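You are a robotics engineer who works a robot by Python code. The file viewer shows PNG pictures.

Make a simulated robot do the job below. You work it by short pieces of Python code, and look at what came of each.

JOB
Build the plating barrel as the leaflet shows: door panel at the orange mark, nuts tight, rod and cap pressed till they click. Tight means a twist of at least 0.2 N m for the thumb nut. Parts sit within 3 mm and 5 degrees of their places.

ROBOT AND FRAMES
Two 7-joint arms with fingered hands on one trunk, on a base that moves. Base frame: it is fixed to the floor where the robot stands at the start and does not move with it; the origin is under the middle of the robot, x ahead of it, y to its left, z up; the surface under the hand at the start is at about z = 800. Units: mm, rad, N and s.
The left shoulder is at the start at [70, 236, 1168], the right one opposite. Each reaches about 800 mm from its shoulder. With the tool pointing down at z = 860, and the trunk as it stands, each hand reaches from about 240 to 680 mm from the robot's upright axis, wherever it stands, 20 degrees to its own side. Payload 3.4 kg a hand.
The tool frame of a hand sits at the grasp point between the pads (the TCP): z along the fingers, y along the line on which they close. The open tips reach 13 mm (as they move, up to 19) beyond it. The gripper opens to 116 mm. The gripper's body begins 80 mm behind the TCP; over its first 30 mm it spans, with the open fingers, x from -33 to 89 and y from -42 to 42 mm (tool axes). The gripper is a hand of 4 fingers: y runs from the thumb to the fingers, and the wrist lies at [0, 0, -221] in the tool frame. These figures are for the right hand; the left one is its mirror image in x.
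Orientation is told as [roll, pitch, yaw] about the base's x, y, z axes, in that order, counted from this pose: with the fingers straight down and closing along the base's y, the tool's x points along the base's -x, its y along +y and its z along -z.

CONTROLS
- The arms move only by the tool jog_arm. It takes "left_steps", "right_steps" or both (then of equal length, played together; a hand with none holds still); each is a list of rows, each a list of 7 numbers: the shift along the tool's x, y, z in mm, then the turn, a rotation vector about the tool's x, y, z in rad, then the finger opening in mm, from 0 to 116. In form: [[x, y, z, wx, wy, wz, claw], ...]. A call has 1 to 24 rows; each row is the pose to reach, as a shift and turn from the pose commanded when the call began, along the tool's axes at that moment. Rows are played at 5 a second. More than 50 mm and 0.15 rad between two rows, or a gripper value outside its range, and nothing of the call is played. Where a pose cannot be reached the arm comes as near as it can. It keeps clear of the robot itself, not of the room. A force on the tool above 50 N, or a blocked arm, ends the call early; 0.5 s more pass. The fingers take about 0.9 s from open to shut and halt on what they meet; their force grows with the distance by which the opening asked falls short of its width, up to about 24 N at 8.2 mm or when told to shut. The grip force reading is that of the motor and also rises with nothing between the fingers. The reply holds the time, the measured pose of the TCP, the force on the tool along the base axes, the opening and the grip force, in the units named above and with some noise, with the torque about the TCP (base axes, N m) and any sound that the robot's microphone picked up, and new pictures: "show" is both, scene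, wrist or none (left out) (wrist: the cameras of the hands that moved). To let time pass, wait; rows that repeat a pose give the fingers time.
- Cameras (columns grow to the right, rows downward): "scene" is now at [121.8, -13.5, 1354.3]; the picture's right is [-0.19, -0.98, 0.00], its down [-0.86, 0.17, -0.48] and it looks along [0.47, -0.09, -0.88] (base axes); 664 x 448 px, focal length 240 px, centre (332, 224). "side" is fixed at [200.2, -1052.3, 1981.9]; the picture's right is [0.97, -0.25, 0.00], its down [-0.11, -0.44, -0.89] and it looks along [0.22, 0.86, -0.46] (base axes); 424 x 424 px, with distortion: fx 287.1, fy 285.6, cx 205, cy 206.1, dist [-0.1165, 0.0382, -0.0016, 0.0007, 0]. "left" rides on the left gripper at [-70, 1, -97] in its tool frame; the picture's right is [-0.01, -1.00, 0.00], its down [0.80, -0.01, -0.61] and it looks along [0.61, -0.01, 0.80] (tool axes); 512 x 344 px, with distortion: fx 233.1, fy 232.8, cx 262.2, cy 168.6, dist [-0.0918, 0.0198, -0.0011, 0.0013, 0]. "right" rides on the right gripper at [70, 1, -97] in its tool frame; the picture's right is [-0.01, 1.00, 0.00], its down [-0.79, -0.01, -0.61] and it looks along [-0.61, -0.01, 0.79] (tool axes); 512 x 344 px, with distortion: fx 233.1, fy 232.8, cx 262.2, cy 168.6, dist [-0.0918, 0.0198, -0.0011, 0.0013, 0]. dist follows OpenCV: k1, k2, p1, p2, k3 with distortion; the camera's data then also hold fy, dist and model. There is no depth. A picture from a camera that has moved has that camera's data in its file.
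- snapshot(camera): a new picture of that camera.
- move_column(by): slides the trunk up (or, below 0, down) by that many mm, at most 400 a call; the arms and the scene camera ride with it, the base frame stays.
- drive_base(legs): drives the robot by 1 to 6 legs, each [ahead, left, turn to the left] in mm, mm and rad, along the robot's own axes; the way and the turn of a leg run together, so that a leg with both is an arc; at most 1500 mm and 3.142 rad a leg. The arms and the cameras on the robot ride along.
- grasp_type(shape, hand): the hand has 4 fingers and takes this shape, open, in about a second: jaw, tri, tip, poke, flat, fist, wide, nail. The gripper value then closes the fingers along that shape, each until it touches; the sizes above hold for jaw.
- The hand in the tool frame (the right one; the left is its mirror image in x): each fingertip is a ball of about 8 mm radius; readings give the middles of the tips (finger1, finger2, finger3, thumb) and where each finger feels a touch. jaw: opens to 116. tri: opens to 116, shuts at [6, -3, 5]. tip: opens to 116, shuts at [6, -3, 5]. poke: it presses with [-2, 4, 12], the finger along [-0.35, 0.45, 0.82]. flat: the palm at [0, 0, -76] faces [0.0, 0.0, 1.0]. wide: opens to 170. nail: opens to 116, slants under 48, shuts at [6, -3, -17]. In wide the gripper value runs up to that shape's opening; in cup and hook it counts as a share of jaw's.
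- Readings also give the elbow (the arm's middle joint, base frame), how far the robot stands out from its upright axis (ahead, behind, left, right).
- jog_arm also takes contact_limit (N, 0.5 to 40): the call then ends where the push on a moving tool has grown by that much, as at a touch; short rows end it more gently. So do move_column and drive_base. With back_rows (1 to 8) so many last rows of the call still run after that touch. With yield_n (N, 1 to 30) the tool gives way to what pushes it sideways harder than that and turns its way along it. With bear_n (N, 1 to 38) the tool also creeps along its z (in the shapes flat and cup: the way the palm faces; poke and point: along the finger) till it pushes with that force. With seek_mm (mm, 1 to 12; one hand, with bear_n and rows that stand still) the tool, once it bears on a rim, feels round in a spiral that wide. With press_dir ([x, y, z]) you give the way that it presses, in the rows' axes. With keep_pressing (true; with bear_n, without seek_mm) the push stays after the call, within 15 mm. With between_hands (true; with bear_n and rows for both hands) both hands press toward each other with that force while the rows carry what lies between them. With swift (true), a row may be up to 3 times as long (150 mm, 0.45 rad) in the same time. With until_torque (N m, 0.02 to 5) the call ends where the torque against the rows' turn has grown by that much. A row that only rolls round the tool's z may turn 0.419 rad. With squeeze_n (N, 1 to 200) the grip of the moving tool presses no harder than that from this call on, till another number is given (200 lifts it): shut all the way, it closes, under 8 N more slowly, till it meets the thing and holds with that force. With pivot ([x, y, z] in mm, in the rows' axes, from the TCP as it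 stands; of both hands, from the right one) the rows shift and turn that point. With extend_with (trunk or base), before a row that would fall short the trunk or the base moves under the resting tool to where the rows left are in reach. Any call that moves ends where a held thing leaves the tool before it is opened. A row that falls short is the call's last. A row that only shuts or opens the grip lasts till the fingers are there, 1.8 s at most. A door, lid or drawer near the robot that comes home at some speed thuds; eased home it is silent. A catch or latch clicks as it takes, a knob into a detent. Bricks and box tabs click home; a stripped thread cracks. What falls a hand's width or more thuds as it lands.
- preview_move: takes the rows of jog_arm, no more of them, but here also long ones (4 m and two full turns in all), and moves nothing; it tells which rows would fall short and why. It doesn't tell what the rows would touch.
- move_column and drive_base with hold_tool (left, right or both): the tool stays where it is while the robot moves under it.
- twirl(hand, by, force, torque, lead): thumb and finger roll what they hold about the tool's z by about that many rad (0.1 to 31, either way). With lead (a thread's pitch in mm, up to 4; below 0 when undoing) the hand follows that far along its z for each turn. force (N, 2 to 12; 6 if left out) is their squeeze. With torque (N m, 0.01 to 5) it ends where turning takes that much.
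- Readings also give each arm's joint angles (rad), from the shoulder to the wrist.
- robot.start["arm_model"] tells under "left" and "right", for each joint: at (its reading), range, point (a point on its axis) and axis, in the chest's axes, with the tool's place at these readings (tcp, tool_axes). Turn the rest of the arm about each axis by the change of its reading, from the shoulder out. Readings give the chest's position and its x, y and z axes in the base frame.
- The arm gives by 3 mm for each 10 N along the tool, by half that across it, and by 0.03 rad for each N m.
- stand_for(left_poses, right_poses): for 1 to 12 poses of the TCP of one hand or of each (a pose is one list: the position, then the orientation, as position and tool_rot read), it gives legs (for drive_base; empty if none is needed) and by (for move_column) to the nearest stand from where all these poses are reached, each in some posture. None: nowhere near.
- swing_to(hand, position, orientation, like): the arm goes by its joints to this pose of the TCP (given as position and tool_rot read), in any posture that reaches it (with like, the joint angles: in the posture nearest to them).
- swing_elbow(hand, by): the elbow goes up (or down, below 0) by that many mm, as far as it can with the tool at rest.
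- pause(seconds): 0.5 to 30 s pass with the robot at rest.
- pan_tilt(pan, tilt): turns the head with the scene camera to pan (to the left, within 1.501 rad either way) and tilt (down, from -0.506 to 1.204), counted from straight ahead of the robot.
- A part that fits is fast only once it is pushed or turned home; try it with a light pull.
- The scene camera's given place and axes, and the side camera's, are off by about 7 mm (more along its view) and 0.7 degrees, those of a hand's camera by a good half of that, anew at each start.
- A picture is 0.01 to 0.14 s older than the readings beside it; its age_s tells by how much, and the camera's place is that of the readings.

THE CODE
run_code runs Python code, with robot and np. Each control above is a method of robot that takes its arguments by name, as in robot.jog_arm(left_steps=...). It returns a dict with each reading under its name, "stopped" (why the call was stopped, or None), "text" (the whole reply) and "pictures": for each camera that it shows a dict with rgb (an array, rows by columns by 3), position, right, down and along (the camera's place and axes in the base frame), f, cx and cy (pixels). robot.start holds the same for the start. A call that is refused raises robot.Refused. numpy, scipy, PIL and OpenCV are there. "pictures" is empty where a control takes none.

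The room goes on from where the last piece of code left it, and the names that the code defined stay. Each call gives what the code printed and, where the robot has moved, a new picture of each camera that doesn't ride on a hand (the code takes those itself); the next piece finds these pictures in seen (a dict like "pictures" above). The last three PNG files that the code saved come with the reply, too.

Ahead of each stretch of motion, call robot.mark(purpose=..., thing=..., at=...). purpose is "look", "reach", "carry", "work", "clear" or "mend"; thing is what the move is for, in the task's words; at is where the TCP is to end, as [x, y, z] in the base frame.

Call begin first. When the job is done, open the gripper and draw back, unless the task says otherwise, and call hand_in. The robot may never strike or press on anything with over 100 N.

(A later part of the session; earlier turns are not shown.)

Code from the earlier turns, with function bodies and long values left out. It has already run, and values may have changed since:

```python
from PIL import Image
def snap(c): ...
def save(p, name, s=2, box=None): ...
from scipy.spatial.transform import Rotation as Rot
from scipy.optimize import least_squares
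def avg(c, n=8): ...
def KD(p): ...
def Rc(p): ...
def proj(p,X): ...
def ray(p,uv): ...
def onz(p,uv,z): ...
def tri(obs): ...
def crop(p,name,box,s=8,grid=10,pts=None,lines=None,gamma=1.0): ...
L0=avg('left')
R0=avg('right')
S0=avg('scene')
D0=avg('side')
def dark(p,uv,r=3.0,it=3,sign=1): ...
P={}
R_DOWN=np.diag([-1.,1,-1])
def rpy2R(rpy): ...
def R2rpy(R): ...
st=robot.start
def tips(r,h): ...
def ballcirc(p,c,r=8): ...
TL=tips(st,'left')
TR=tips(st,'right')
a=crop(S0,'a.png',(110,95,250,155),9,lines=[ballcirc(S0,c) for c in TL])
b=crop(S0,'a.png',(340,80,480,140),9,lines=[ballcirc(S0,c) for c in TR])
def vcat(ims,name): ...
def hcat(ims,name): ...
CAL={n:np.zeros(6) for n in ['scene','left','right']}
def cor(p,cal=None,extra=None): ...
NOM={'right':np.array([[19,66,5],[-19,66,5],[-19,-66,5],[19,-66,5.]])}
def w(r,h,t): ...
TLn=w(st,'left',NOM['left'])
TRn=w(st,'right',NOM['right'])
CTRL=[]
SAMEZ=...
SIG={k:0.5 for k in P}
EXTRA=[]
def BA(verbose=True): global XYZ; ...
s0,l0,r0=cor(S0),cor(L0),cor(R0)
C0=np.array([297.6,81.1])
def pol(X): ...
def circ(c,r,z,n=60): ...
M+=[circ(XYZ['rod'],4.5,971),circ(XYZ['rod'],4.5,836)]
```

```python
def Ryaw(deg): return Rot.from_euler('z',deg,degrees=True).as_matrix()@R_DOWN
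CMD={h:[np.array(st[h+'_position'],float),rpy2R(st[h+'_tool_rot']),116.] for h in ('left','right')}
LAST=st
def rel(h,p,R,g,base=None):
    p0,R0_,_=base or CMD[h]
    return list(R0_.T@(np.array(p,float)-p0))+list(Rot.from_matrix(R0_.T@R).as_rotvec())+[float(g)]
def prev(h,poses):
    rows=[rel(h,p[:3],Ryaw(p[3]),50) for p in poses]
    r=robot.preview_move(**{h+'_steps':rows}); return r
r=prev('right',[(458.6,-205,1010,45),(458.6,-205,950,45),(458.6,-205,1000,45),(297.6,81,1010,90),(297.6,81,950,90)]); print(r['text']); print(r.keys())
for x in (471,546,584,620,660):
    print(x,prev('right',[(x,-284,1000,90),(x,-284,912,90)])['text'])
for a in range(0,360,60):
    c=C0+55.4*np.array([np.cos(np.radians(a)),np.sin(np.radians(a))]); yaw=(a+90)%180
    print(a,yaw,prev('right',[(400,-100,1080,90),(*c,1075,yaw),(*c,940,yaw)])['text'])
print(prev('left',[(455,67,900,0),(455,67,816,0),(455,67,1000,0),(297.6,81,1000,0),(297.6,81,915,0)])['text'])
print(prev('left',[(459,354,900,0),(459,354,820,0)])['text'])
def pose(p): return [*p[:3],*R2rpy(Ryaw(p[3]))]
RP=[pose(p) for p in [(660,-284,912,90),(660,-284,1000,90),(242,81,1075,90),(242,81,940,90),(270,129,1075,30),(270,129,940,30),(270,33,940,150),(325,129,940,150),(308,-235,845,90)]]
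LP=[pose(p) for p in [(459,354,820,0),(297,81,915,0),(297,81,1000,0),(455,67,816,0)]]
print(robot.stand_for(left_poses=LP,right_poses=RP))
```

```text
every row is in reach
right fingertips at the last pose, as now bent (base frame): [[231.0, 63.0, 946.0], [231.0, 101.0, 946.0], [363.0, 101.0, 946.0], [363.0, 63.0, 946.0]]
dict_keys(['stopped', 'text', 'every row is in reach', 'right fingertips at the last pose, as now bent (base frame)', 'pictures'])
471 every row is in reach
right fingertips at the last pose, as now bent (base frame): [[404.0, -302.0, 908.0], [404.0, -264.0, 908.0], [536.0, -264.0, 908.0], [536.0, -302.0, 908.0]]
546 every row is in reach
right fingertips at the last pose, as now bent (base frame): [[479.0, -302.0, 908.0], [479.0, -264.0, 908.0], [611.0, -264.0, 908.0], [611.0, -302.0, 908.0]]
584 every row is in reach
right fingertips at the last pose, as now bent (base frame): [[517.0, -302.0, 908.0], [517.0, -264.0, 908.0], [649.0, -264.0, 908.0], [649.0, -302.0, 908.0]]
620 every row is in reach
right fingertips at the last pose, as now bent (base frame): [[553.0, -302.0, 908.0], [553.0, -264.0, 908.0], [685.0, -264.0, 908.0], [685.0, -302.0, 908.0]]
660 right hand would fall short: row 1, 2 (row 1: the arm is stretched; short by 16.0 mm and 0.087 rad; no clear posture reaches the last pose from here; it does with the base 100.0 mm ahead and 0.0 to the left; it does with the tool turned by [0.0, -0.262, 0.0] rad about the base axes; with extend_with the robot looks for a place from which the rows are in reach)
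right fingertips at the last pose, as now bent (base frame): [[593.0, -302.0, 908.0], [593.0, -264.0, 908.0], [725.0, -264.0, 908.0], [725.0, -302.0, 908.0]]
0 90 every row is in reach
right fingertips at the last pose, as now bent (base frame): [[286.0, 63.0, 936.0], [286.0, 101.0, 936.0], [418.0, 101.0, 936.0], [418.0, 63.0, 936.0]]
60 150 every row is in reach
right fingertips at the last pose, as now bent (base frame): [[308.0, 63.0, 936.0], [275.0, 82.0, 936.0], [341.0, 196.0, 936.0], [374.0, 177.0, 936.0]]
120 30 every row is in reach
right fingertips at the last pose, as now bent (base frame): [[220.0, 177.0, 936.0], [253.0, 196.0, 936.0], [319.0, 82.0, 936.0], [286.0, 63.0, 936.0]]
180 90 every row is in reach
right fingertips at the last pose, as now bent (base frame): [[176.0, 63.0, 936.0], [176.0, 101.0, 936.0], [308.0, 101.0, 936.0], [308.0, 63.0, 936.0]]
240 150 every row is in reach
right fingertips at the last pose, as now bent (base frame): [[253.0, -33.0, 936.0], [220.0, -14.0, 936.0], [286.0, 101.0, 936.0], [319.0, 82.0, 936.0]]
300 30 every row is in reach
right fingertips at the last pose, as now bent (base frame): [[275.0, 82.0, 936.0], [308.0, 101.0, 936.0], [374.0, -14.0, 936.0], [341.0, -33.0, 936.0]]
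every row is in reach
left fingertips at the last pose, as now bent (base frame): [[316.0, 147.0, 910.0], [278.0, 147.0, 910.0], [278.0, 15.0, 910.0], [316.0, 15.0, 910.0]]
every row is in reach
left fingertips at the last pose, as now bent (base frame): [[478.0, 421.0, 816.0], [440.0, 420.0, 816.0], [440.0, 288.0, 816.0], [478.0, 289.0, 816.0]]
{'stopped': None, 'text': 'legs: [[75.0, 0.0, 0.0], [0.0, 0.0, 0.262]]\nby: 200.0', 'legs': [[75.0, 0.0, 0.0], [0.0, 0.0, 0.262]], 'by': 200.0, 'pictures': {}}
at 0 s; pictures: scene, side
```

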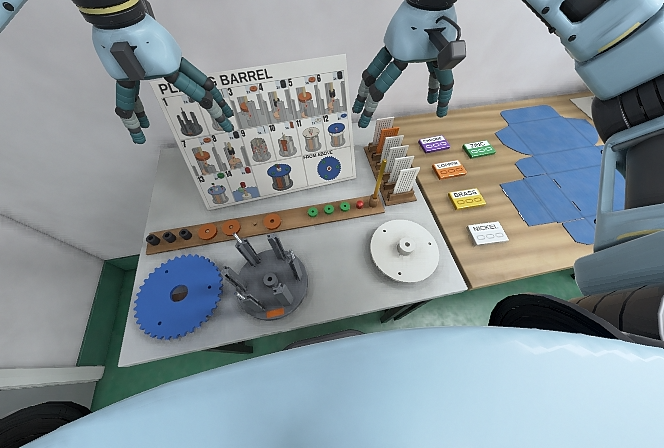

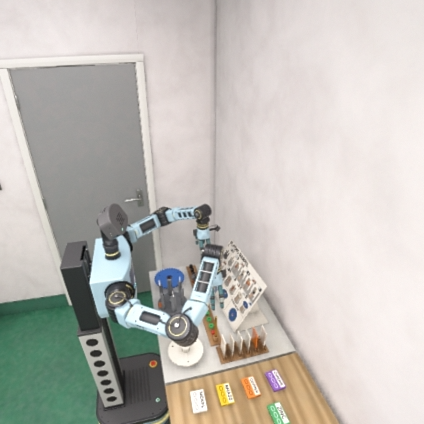

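```python
LOG=[]
def show(r,hs=('left','right')):
    global LAST
    if 'left_position' in r: LAST=r
    LOG.append(r)
    print('t',r.get('time'),'stopped:',r['stopped'])
    for h in hs:
        print(' ',h,'pos',r[h+'_position'],'rpy',np.degrees(r[h+'_tool_rot']),'F',r[h+'_ft_force'],'T',r[h+'_wrist_torque'],'w',r[h+'_gripper_width'],'gf',r[h+'_grasp_force'],'\n    tips',r[h+'_fingertips'],'\n    q',r[h+'_joint angles'],'elb',r[h+'_elbow'])
    known=set(st.keys())
    for k in r:
        if k not in known: print('  +',k,':',r[k])
robot.mark(purpose='reach',thing='rod',at=[458.6,-205,950])
r=robot.grasp_type(shape='tri',hand='right'); show(r,['right']); print(r['text'])
```

```text
t 0.9 stopped: None
  right pos [447.8, -200.6, 1104.2] rpy [-0.06  0.11  0.  ] F [-0.3, 0.0, 0.0] T [0.03, 0.03, -0.01] w 115.6 gf 0.0 
    tips [[18.8, 66.8, 5.7], [-19.7, 65.9, 5.2], [-18.6, -65.5, 5.2], [19.7, -65.6, 5.1]] 
    q [1.637, 0.81, -1.155, 1.78, -1.419, 2.012, 2.583] elb [277.8, -416.2, 1196.5]
time: 0.9
left_position: [487.9, 144.0, 1097.4]
left_tool_rot: [-0.001, 0.002, 0.0]
left_ft_force: [1.1, 0.2, -0.7]
left_wrist_torque: [0.0, -0.02, 0.02]
left_gripper_width: 115.8
left_grasp_force: 0.1
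left_shape: jaw
left_fingertips: [[-18.3, 66.1, 4.7], [18.9, 65.9, 5.1], [18.7, -66.5, 5.2], [-18.7, -65.4, 4.7]]
left_joint angles: [1.655, 0.579, -1.211, 1.559, -1.501, 1.976, -0.565]
left_elbow: [310.6, 363.2, 1198.2]
right_position: [447.8, -200.6, 1104.2]
right_tool_rot: [-0.001, 0.002, 0.0]
right_ft_force: [-0.3, 0.0, 0.0]
right_wrist_torque: [0.03, 0.03, -0.01]
right_gripper_width: 115.6
right_grasp_force: 0.0
right_shape: tri
right_fingertips: [[18.8, 66.8, 5.7], [-19.7, 65.9, 5.2], [-18.6, -65.5, 5.2], [19.7, -65.6, 5.1]]
right_joint angles: [1.637, 0.81, -1.155, 1.78, -1.419, 2.012, 2.583]
right_elbow: [277.8, -416.2, 1196.5]
trunk travel left (down, up): [-675.0, 265.0]
robot x, y, heading: [-1.8, -0.5, -0.001]
stands out: [584.0, 263.0, 437.0, 490.0]
chest position: [4.6, -0.2, 1169.4]
chest axes: [[1.0, 0.0, -0.0031], [0.0, 1.0, 0.0003], [0.0031, -0.0003, 1.0]]
head pan, tilt: [-0.192, 1.072]
at 1 s; pictures: scene, side
```

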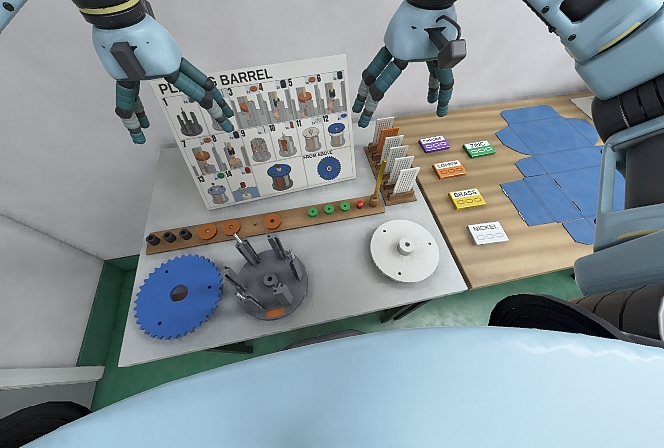

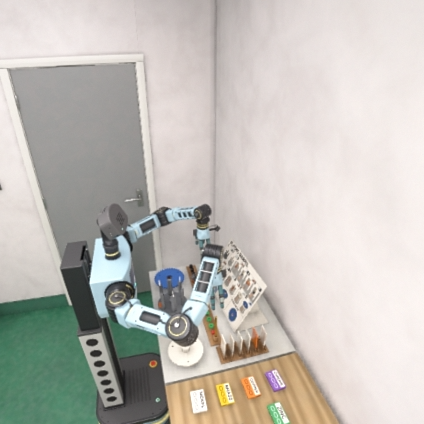

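```python
from scipy.spatial.transform import Slerp
from scipy.ndimage import gaussian_filter1d
def mkpath(h,wps,vmax=42.,wmax=0.135,blend=20.,n=None,start=None):
    """wps: list of (pos,R or yaw deg or None,g or None). returns list of (p,R,g) rows"""
    p0,R0_,g0=start or CMD[h]
    Ps=[np.array(p0,float)];Rs=[R0_];Gs=[g0]
    for p,R,g in wps:
        Ps.append(np.array(p,float)); Rs.append(Rs[-1] if R is None else (Ryaw(R) if np.isscalar(R) else R)); Gs.append(Gs[-1] if g is None else g)
    L=[max(np.linalg.norm(Ps[i+1]-Ps[i])/vmax,Rot.from_matrix(Rs[i].T@Rs[i+1]).magnitude()/wmax,1e-3) for i in range(len(Ps)-1)]
    S=np.r_[0,np.cumsum(L)]; N=600; s=np.linspace(0,S[-1],N)
    pp=np.stack([np.interp(s,S,np.array(Ps)[:,k]) for k in range(3)],1)
    if len(Ps)>2 and blend>0:
        sig=blend/vmax/S[-1]*N/2; m=min(int(4*sig)+1,N-1)
        ext=np.vstack([2*pp[0]-pp[1:m+1][::-1],pp,2*pp[-1]-pp[-m-1:-1][::-1]])
        pp=gaussian_filter1d(ext,sig,axis=0,mode='nearest')[m:m+N]; pp[0]=Ps[0];pp[-1]=Ps[-1]
    sl=Slerp(S,Rot.from_matrix(np.array(Rs)))
    T=S[-1]
    if n is None: n=max(2,int(np.ceil(T+1.5)))
    ta=np.clip(n-T,0.5,n/2.) ; ta=min(ta,3.0); v=T/(n-ta)
    def prof(t): return .5*v/ta*t*t if t<ta else (v*(t-ta/2) if t<n-ta else T-.5*v/ta*(n-t)**2)
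    out=[]
    for i in range(1,n+1):
        u=min(max(prof(i),0),T) if i<n else T
        out.append((np.array([np.interp(u,s,pp[:,k]) for k in range(3)]),sl(u).as_matrix(),float(np.interp(u,S,Gs))))
    return out
def play(paths,**kw):
    n=max(len(v) for v in paths.values())
    paths={h:v+[v[-1]]*(n-len(v)) for h,v in paths.items()}
    r=None
    for i in range(0,n,24):
        args={h+'_steps':[rel(h,*x) for x in v[i:i+24]] for h,v in paths.items()}
        r=robot.jog_arm(**args,**kw)
        for h,v in paths.items():
            x=v[min(i+23,n-1)]; CMD[h]=[x[0].copy(),x[1].copy(),x[2]]
        if r['stopped']: break
    show(r,list(paths))
    return r
def sync(h,r=None):
    r=r or LAST; CMD[h][0]=np.array(r[h+'_position'],float); CMD[h][1]=rpy2R(r[h+'_tool_rot'])
def go(h,wps,vmax=42.,blend=20.,n=None,**kw):
    r=play({h:mkpath(h,wps,vmax=vmax,blend=blend,n=n)},**kw)
    print('  cmd',CMD[h][0],np.degrees(R2rpy(CMD[h][1])),'err',np.array(r[h+'_position'])-CMD[h][0],np.degrees(Rot.from_matrix(rpy2R(r[h+'_tool_rot'])@CMD[h][1].T).as_rotvec()))
    return r
def pic(c,n=6):
    p=avg(c,n); p['cam']=c; p['st']=LAST; return p
r=go('right',[((458.6,-205,1010),45,36)])
R1=pic('right'); S1=pic('scene')
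save(R1,'a.png',2.5)
crop(S1,'b.png',(330,60,460,220),6)
```

```text
t 3.8 stopped: None
  right pos [457.8, -204.4, 1011.5] rpy [ 0.    0.   44.98] F [-0.6, 0.5, -0.2] T [0.0, -0.01, -0.02] w 34.2 gf 0.1 
    tips [[19.1, 25.2, 4.4], [-18.6, 24.7, 5.1], [-19.5, -25.3, 5.1], [19.0, -26.3, 5.1]] 
    q [1.59, 0.901, -1.388, 1.862, -1.504, 1.756, 1.756] elb [263.4, -432.1, 1175.2]
  + right joints allow a turn about the tool's z of : [1.222, -4.712]
  cmd [ 458.6 -205.  1010. ] [ 0.  0. 45.] err [-0.8  0.6  1.5] [-0.   -0.   -0.02]
at 4 s; pictures: scene, side, a.png, b.png
```

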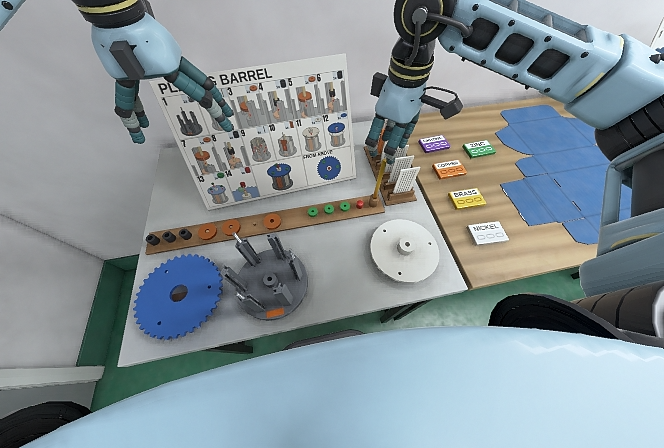

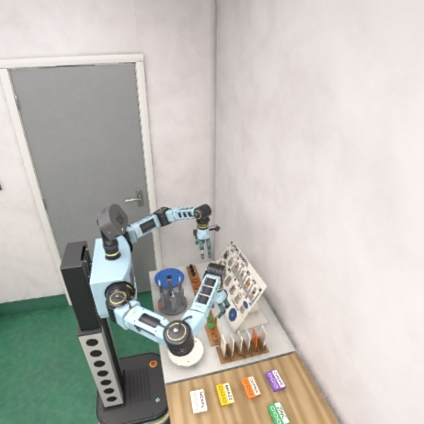

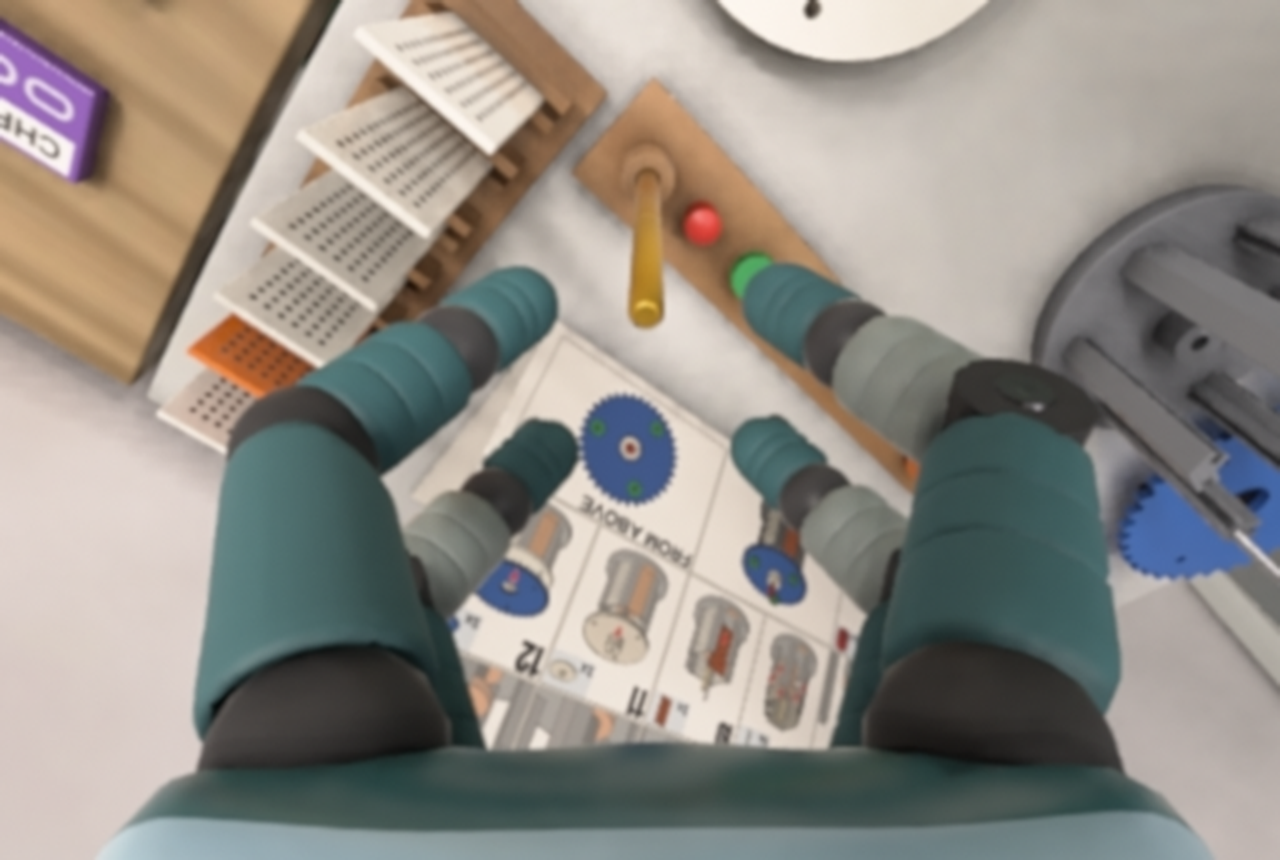

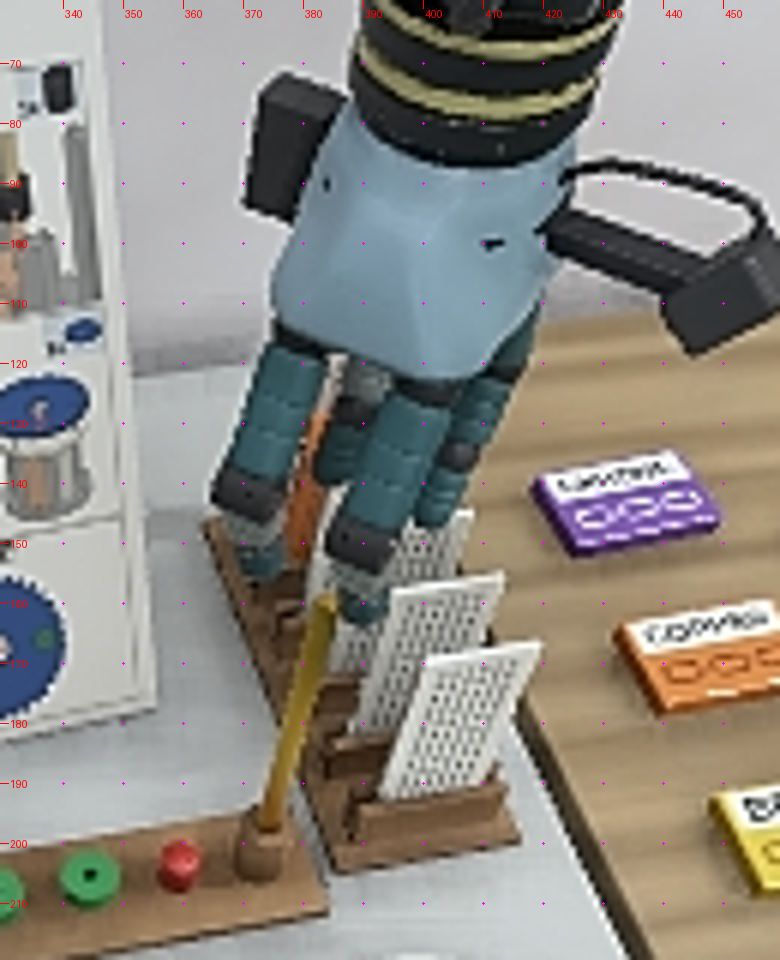

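```python
def pred(p,keys):
    q=cor(p); return {k:proj(q,XYZ[k])[0] for k in keys}
pr=pred(R1,XYZ); print({k:v for k,v in pr.items() if 0<v[0]<512 and 0<v[1]<344})
crop(R1,'a.png',(215,0,345,145),8,pts=list(pr.values()))
crop(R1,'b.png',(55,0,235,185),6,pts=list(pr.values()))
crop(R1,'c.png',(410,70,512,240),7,pts=list(pr.values()))
```

```text
{'sp1': array([435.38, 251.93]), 'sp2': array([429.47, 245.77]), 'sp3': array([423.31, 239.08]), 'd1': array([411.3 , 224.28]), 'd2': array([399.45, 211.39]), 'd3': array([375.77, 182.66]), 'n1': array([340.55, 149.24]), 'n2': array([323.18, 131.09]), 'n3': array([303.45, 110.81]), 'rod': array([260.88, 123.21]), 'hub': array([479.96, 136.1 ]), 'g1': array([472.1 , 222.54]), 'g2': array([489.58, 183.67]), 'w1': array([326.19,   2.3 ]), 'trayR1': array([262.71,  29.5 ]), 'trayL1': array([444.98, 241.73]), 'trayL2': array([421.73, 252.63]), 'p1a': array([199.93,  59.71]), 'p1b': array([144.97,  10.98]), 'p2a': array([173.77,  93.11]), 'p3a': array([151.94, 122.39]), 'p4a': array([134.27, 147.34]), 'p5a': array([120.95, 166.21]), 'p5b': array([ 76.46, 139.02]), 'p6a': array([106.22, 187.67]), 'p6b': array([ 64.35, 163.99])}
at 4 s; pictures: a.png, b.png, c.png
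```

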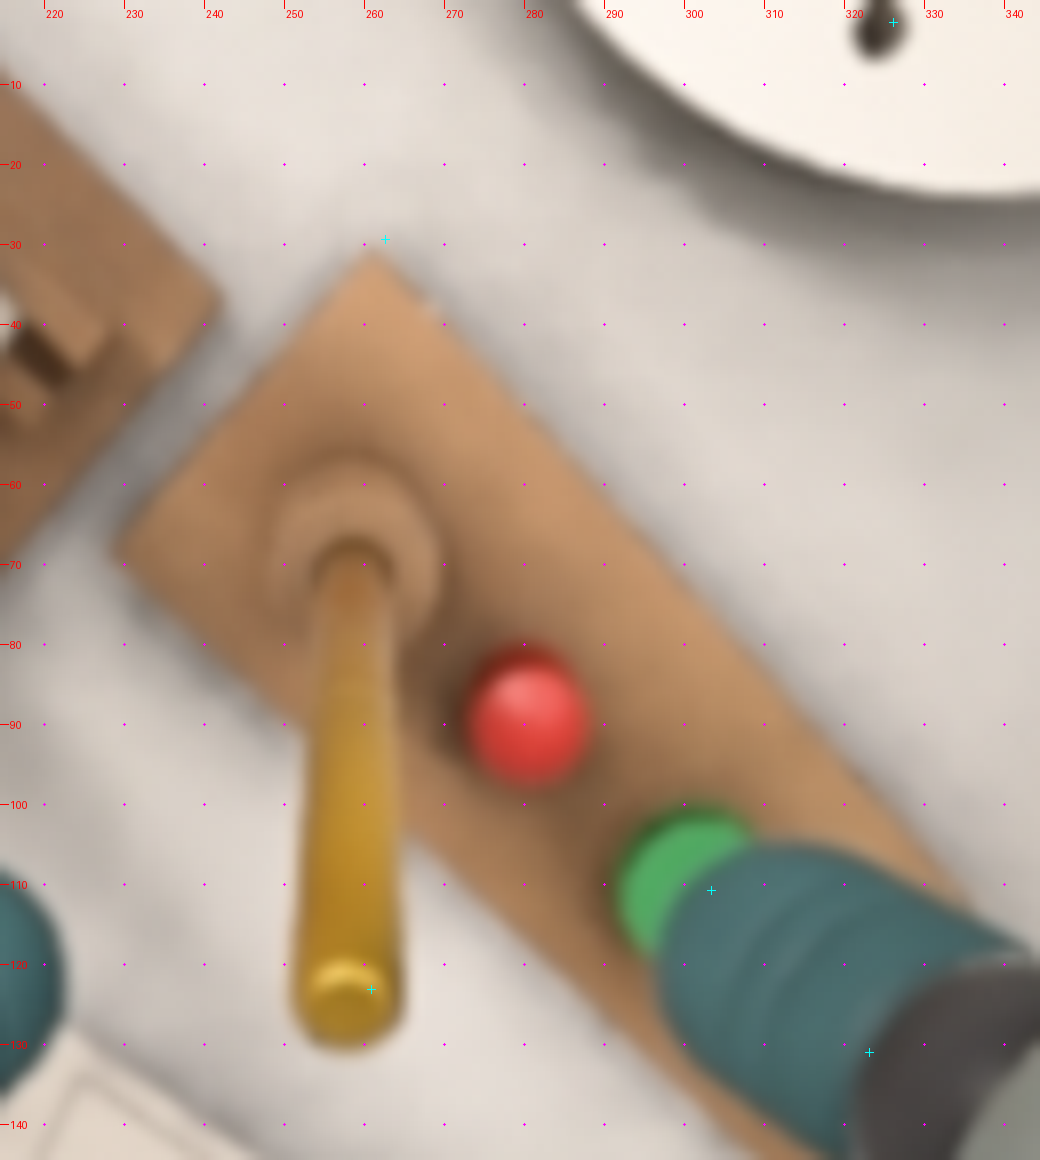

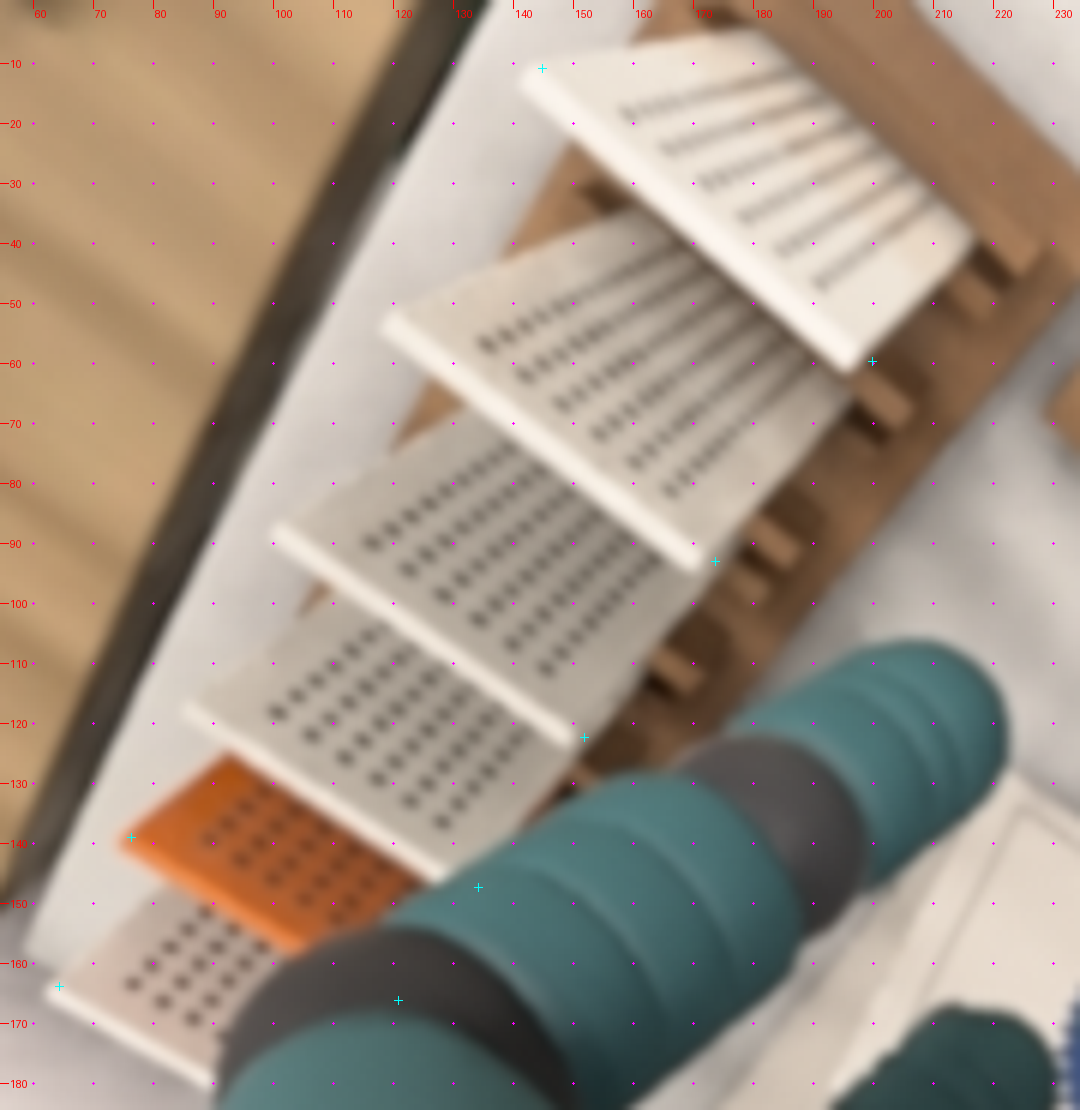

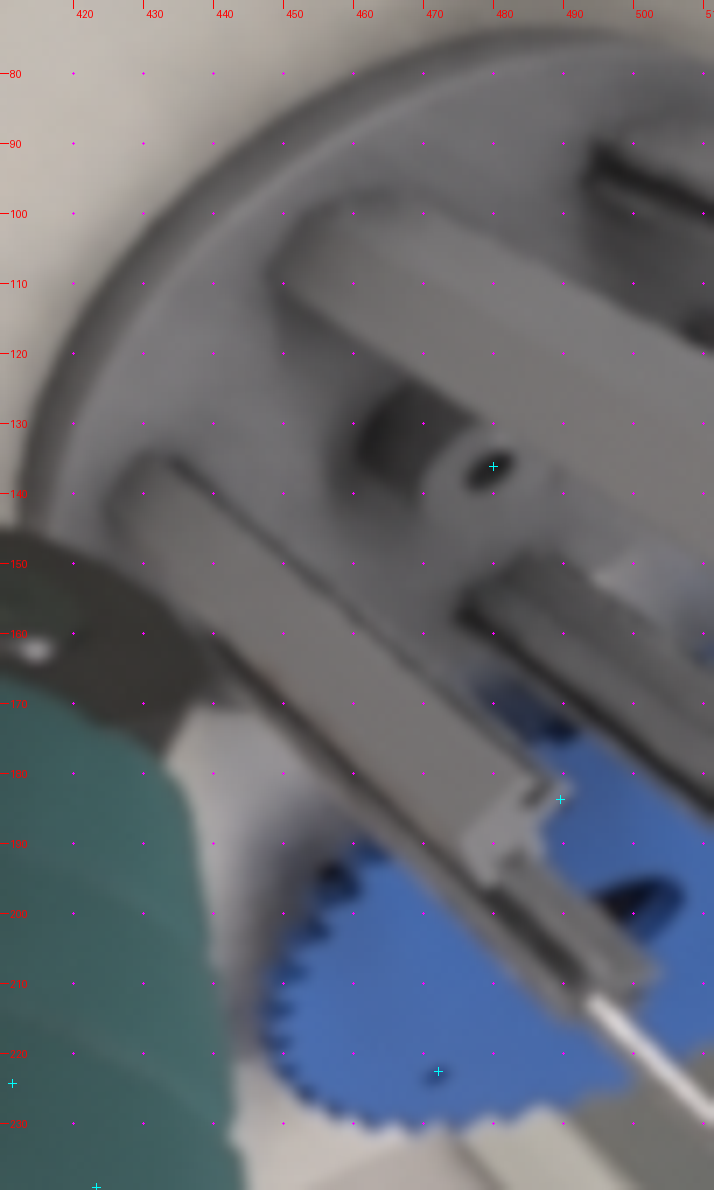

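```python
for k,uv in dict(rod=(257.8,124.6),hub=dark(R1,(479.6,136.7),4),w1=(324.4,3.3),trayR1=(261,30.2),p1a=(197.3,60.2),p1b=(142.2,12.3),p2a=(171.3,93.8),p3a=(149.8,123.2),p5b=(74.6,139.5),p6b=(62.2,164.8),g1=(471.7,223.2)).items(): P[k].append((R1,uv))
P['trayR2']=[(R0,(242.2,77.6)),(R1,(228.3,68)),(L0,(489.3,62.3))]; SAMEZ[6].append('trayR2')
P['p2b']=[(R0,(179,117.5)),(R1,(118.5,53.3)),(S0,(413.5,156))];P['p3b']=[(R0,(185,142.2)),(R1,(99.7,88.3)),(S0,(408.2,145.3))];P['p4b']=[(R0,(190,163.3)),(R1,(85.3,117.3)),(S0,(403.3,135))]
SAMEZ[7]+=['p2b','p3b','p4b']
P['hold']=[(S0,(374.2,197)),(L0,(479.5,85.5)),(R1,(258.5,71.2))]
for k in ['trayR2','p2b','p3b','p4b','hold']: SIG[k]=0.6
BA()
```

```text
cost 24.878982512398935 146
scene [5.4  2.69 3.92] [-1.   -0.61 -0.48] sd [1.7 1.6 0.9] [0.18 0.17 0.14]
left [-0.68 -1.08 -1.6 ] [-0.01  0.15  0.4 ] sd [0.66 0.71 0.68] [0.19 0.13 0.15]
right [0.14 1.06 0.84] [-0.05 -0.37 -0.23] sd [0.68 0.61 0.74] [0.14 0.15 0.14]
sp1 [459.24 354.63 827.57] [1.42 1.49 1.54]
sp2 [459.73 316.71 827.56] [1.35 1.34 1.53]
sp3 [459.82 279.09 827.54] [1.29 1.22 1.53]
d1 [459.62 228.14 814.71] [1.23 1.06 1.19]
d2 [459.88 169.82 814.64] [1.05 0.92 1.19]
d3 [456.35  66.65 814.75] [0.8  0.6  1.14]
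n1 [459.76 -40.03 821.93] [0.7  0.55 0.99]
n2 [459.78 -82.99 821.96] [0.7  0.56 0.99]
n3 [ 459.88 -126.    821.97] [0.71 0.59 1.  ]
rod [ 459.93 -204.91  970.43] [0.74 0.56 1.39]
hub [298.24  80.69 834.94] [0.87 0.73 1.09]
g1 [364.33 306.62 827.21] [1.25 1.08 1.2 ]
g2 [309.1  211.55 827.14] [1.14 0.88 1.2 ]
g3 [254.23 306.48 827.15] [1.39 1.14 1.22]
w1 [ 365.36 -203.22  827.18] [0.73 0.62 1.16]
w2 [ 310.12 -299.    827.19] [0.94 0.99 1.22]
wc [ 310.03 -235.38  851.1 ] [0.83 0.95 1.33]
stA [351.99 113.9  959.17] [1.06 0.75 0.99]
stB [242.89 111.42 959.04] [1.11 1.02 1.  ]
stC [299.34  16.81 958.96] [1.05 0.87 1.  ]
trayR1 [ 430.43 -229.93  805.73] [0.84 0.73 1.26]
trayL1 [430.36 374.82 805.68] [1.54 1.6  1.27]
trayL2 [488.47 375.18 805.69] [1.51 1.62 1.28]
p1a [ 472.74 -259.32  914.93] [0.85 0.67 1.57]
p1b [ 472.81 -308.79  914.92] [0.9  0.87 1.57]
p2a [ 510.38 -259.71  914.94] [1.04 0.69 1.57]
p3a [ 548.46 -259.77  914.95] [1.28 0.73 1.57]
p4a [ 585.96 -259.52  914.95] [1.61 0.99 1.58]
p5a [ 618.87 -259.58  914.93] [1.81 1.06 1.58]
p5b [ 618.79 -308.76  914.92] [1.81 1.03 1.58]
p6a [ 662.14 -259.53  914.93] [2.07 1.13 1.58]
p6b [ 662.57 -308.99  914.92] [2.16 1.11 1.58]
trayR2 [ 489.49 -229.82  805.68] [0.95 0.83 1.26]
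p2b [ 510.54 -309.21  914.93] [1.13 0.93 1.58]
p3b [ 548.71 -309.23  914.93] [1.36 0.97 1.58]
p4b [ 585.78 -309.06  914.94] [1.61 1.02 1.58]
hold [ 460.08 -204.92  836.2 ] [0.89 0.77 1.48]
at 4 s; pictures: none, as the robot has not moved
```

```python
def err(h): return np.array(LAST[h+'_position'])-CMD[h][0]
def tcp_for(X,yaw,off):  # put tool-frame point off at X
    R=Ryaw(yaw) if np.isscalar(yaw) else yaw
    return np.array(X,float)-R@np.array(off,float)
e=err('right')
T=tcp_for((459.9,-204.9,954),45,(19,0,5))
r=go('right',[(T+[0,0,28]-e,45,28),(T-e,45,22)],vmax=25)
R2=pic('right')
q=cor(R2)
crop(R2,'a.png',(180,30,340,210),6,lines=[proj(q,circ((459.9,-204.9),4.5,z)) for z in (970.4,954,836)]+[ballcirc(q,c) for c in tips(r,'right')])
print(T)
```

```text
t 5.1 stopped: None
  right pos [472.4, -190.9, 959.4] rpy [ 0.    0.11 44.98] F [-0.4, 0.5, 0.2] T [-0.03, 0.0, 0.0] w 21.7 gf 0.0 
    tips [[18.3, 18.6, 5.1], [-19.0, 17.8, 3.5], [-18.7, -18.5, 4.8], [19.2, -18.4, 3.9]] 
    q [1.501, 0.848, -1.443, 1.812, -1.6, 1.655, 1.745] elb [273.3, -421.6, 1154.1]
  + right joints allow a turn about the tool's z of : [1.222, -4.712]
  cmd [ 474.14 -192.06  957.5 ] [ 0.  0. 45.] err [-1.74  1.16  1.9 ] [-0.08  0.08 -0.02]
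[ 473.34 -191.46  959.  ]
at 5 s; pictures: scene, side, a.png
```

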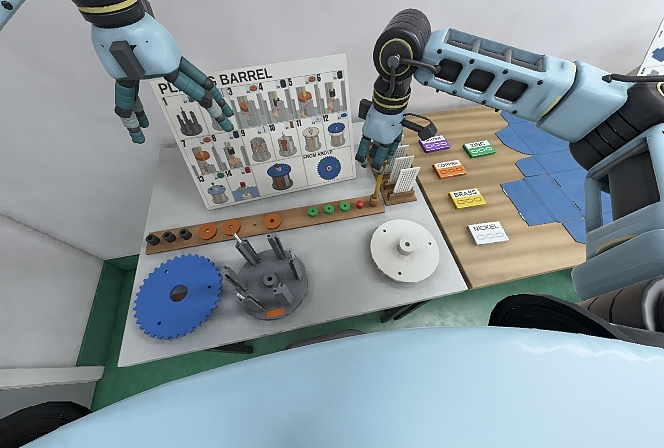

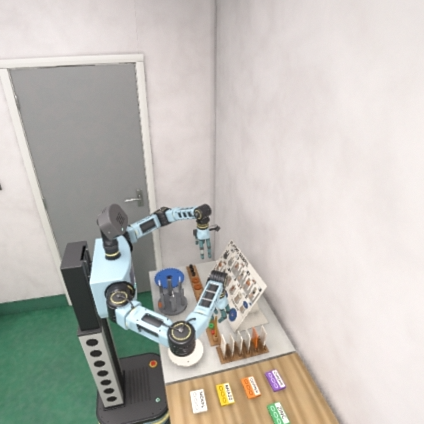

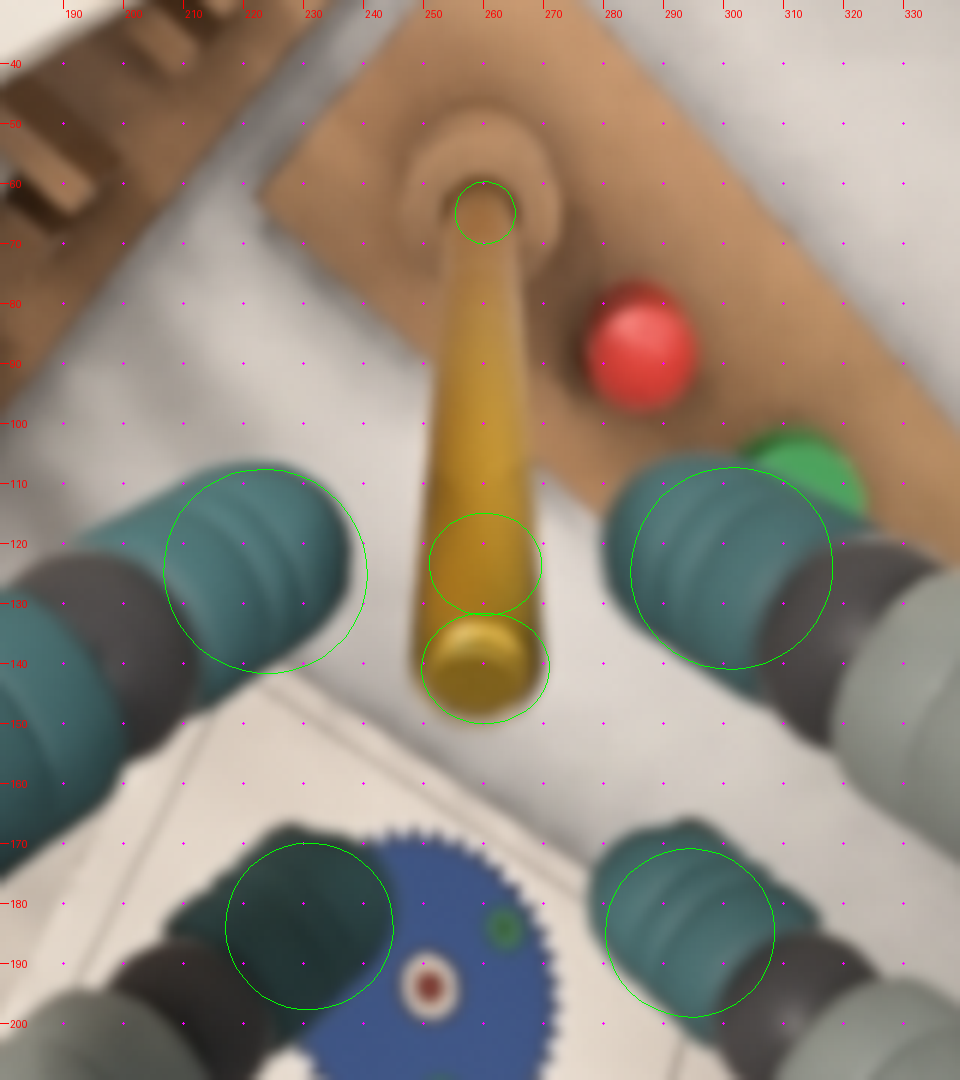

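```python
def grip(h,g,n=1,**kw):
    return play({h:[(CMD[h][0].copy(),CMD[h][1].copy(),g)]*n},**kw)
r=play({'right':[(CMD['right'][0].copy(),CMD['right'][1].copy(),g) for g in (14,8,0,0)]})
R3=pic('right')
q=cor(R3)
crop(R3,'a.png',(180,30,340,210),6,lines=[proj(q,circ((459.9,-204.9),4.5,z)) for z in (970.4,954,836)]+[ballcirc(q,c) for c in tips(r,'right')])
```

```text
t 7.0 stopped: None
  right pos [472.4, -191.0, 959.8] rpy [ 0.    0.   44.98] F [0.6, 0.5, 1.1] T [0.03, 0.0, 0.04] w 12.7 gf 10.6 
    tips [[19.1, 8.6, 3.0], [-18.5, 5.6, 1.2], [-18.7, -6.6, 1.2], [19.4, -12.0, 2.8]] 
    q [1.503, 0.848, -1.442, 1.812, -1.599, 1.655, 1.745] elb [269.9, -421.7, 1158.9]
  + left_mean force : [0.01, 0.06, 0.16]
  + right_mean force : [-0.1, -0.02, 0.2]
  + right_touch : [[16.6, 3.3, 2.5], None, None, [16.2, -6.8, 2.6]]
  + right joints allow a turn about the tool's z of : [1.222, -4.712]
at 7 s; pictures: scene, side, a.png
```

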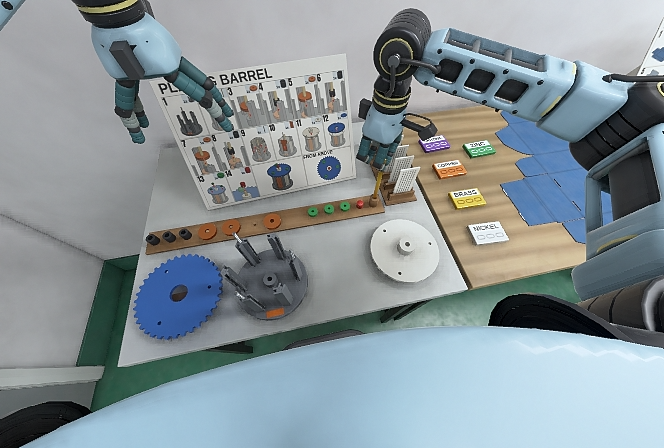

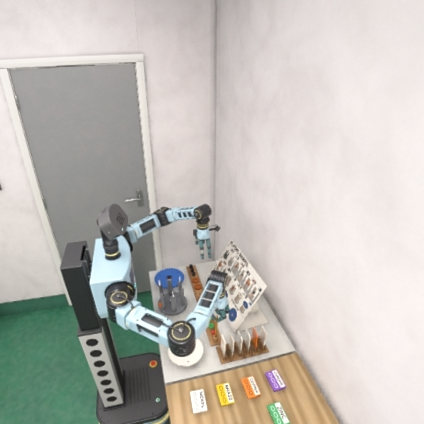

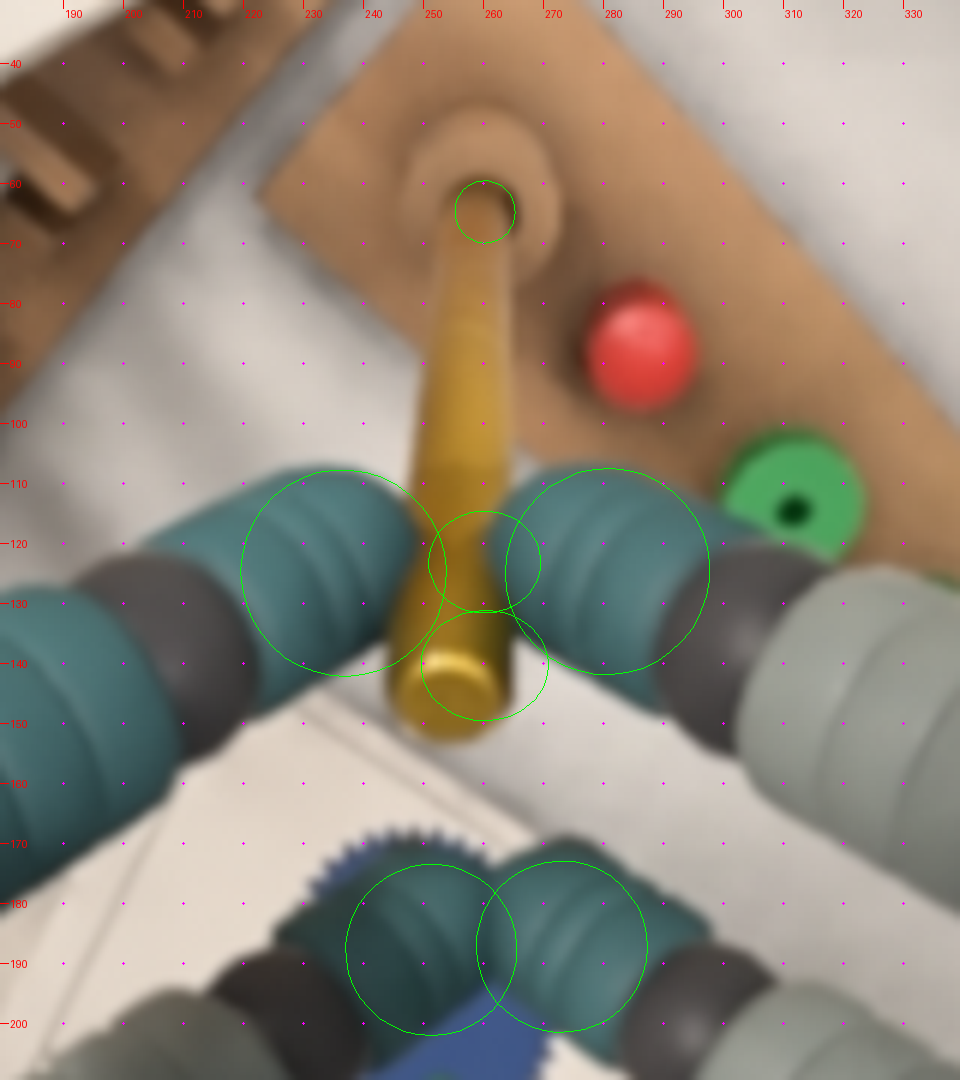

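```python
def intool(p,X):
    r=p['st']; h=p['cam']; return (np.array(X)-np.array(r[h+'_position']))@rpy2R(r[h+'_tool_rot'])
a=crop(R2,'a.png',(235,110,285,160),14,grid=5); b=crop(R3,'a.png',(235,110,285,160),14,grid=5); hcat([a,b],'a.png')
for p,uv in ((R2,(258.7,143)),(R3,(253.8,146.3))):
    X=onz(cor(p),uv,970.4)[0]; print(X,intool(p,X))
print(r['text'])
```

```text
[ 461.06 -204.78  970.4 ] [ 17.85  -1.81 -10.96]
[ 463.86 -204.96  970.4 ] [ 15.91  -3.84 -10.6 ]
time: 7.0
left_position: [487.9, 144.0, 1097.4]
left_tool_rot: [-0.001, 0.002, 0.0]
left_ft_force: [-0.1, -0.9, -0.4]
left_mean force: [0.01, 0.06, 0.16]
left_wrist_torque: [0.01, -0.02, -0.03]
left_gripper_width: 115.8
left_grasp_force: 0.0
left_shape: jaw
left_fingertips: [[-18.3, 66.1, 4.7], [18.9, 65.9, 5.1], [18.7, -66.5, 5.2], [-18.7, -65.4, 4.7]]
left_joint angles: [1.656, 0.579, -1.21, 1.557, -1.501, 1.977, -0.565]
left_elbow: [309.8, 363.7, 1199.5]
right_position: [472.4, -191.0, 959.8]
right_tool_rot: [0.0, 0.0, 0.785]
right_ft_force: [0.6, 0.5, 1.1]
right_mean force: [-0.1, -0.02, 0.2]
right_wrist_torque: [0.03, 0.0, 0.04]
right_gripper_width: 12.7
right_grasp_force: 10.6
right_shape: tri
right_fingertips: [[19.1, 8.6, 3.0], [-18.5, 5.6, 1.2], [-18.7, -6.6, 1.2], [19.4, -12.0, 2.8]]
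right_touch: [[16.6, 3.3, 2.5], -, -, [16.2, -6.8, 2.6]]
right_joint angles: [1.503, 0.848, -1.442, 1.812, -1.599, 1.655, 1.745]
right_elbow: [269.9, -421.7, 1158.9]
right joints allow a turn about the tool's z of: [1.222, -4.712]
trunk travel left (down, up): [-675.0, 265.0]
robot x, y, heading: [-1.8, -0.5, -0.001]
stands out: [584.0, 263.0, 437.0, 490.0]
chest position: [4.5, -0.3, 1167.9]
chest axes: [[1.0, 0.0, -0.0031], [0.0, 1.0, 0.0003], [0.0031, -0.0003, 1.0]]
head pan, tilt: [-0.192, 1.072]
at 7 s; pictures: a.png
```

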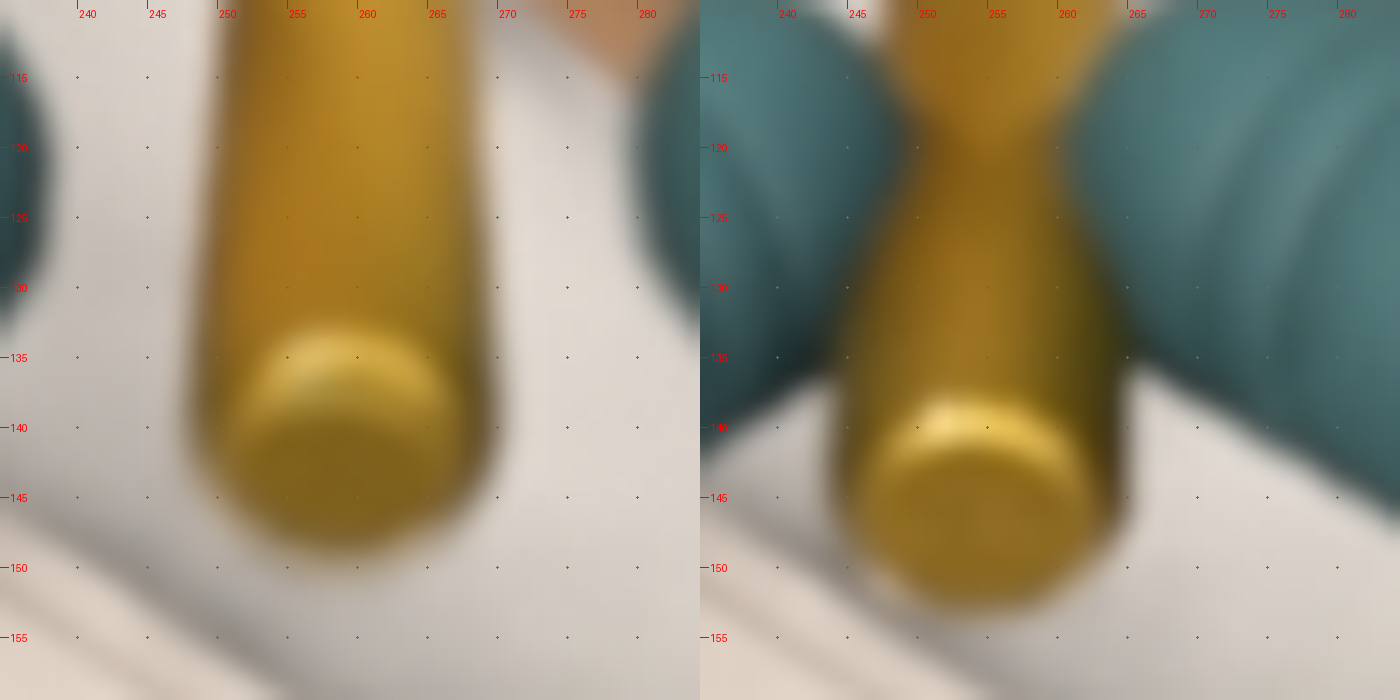

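```python
robot.mark(purpose='carry',thing='rod',at=[298.2,96.5,965])
p=CMD['right'][0]
r=go('right',[(p+[0.8,0,24],None,None)],vmax=12)
R4=pic('right')
a=crop(R3,'a.png',(225,40,295,160),8,grid=10); b=crop(R4,'a.png',(225,40,295,160),8,grid=10); hcat([a,b],'a.png')
```

```text
t 8.3 stopped: None
  right pos [474.2, -190.2, 983.8] rpy [ 0.    0.   44.98] F [0.6, 0.1, -1.6] T [0.0, 0.02, 0.02] w 10.7 gf 23.7 
    tips [[18.9, 7.2, 2.7], [-18.4, 6.2, 1.0], [-18.6, -4.2, 1.5], [19.1, -11.5, 2.9]] 
    q [1.539, 0.84, -1.415, 1.799, -1.564, 1.703, 1.745] elb [271.9, -421.7, 1166.6]
  + right_touch : [[17.7, 2.7, 3.2], None, None, [16.9, -7.0, 2.6]]
  + right joints allow a turn about the tool's z of : [1.222, -4.712]
  cmd [ 474.94 -192.06  981.5 ] [ 0.  0. 45.] err [-0.74  1.86  2.3 ] [ 0.    0.   -0.02]
at 8 s; pictures: scene, side, a.png
```

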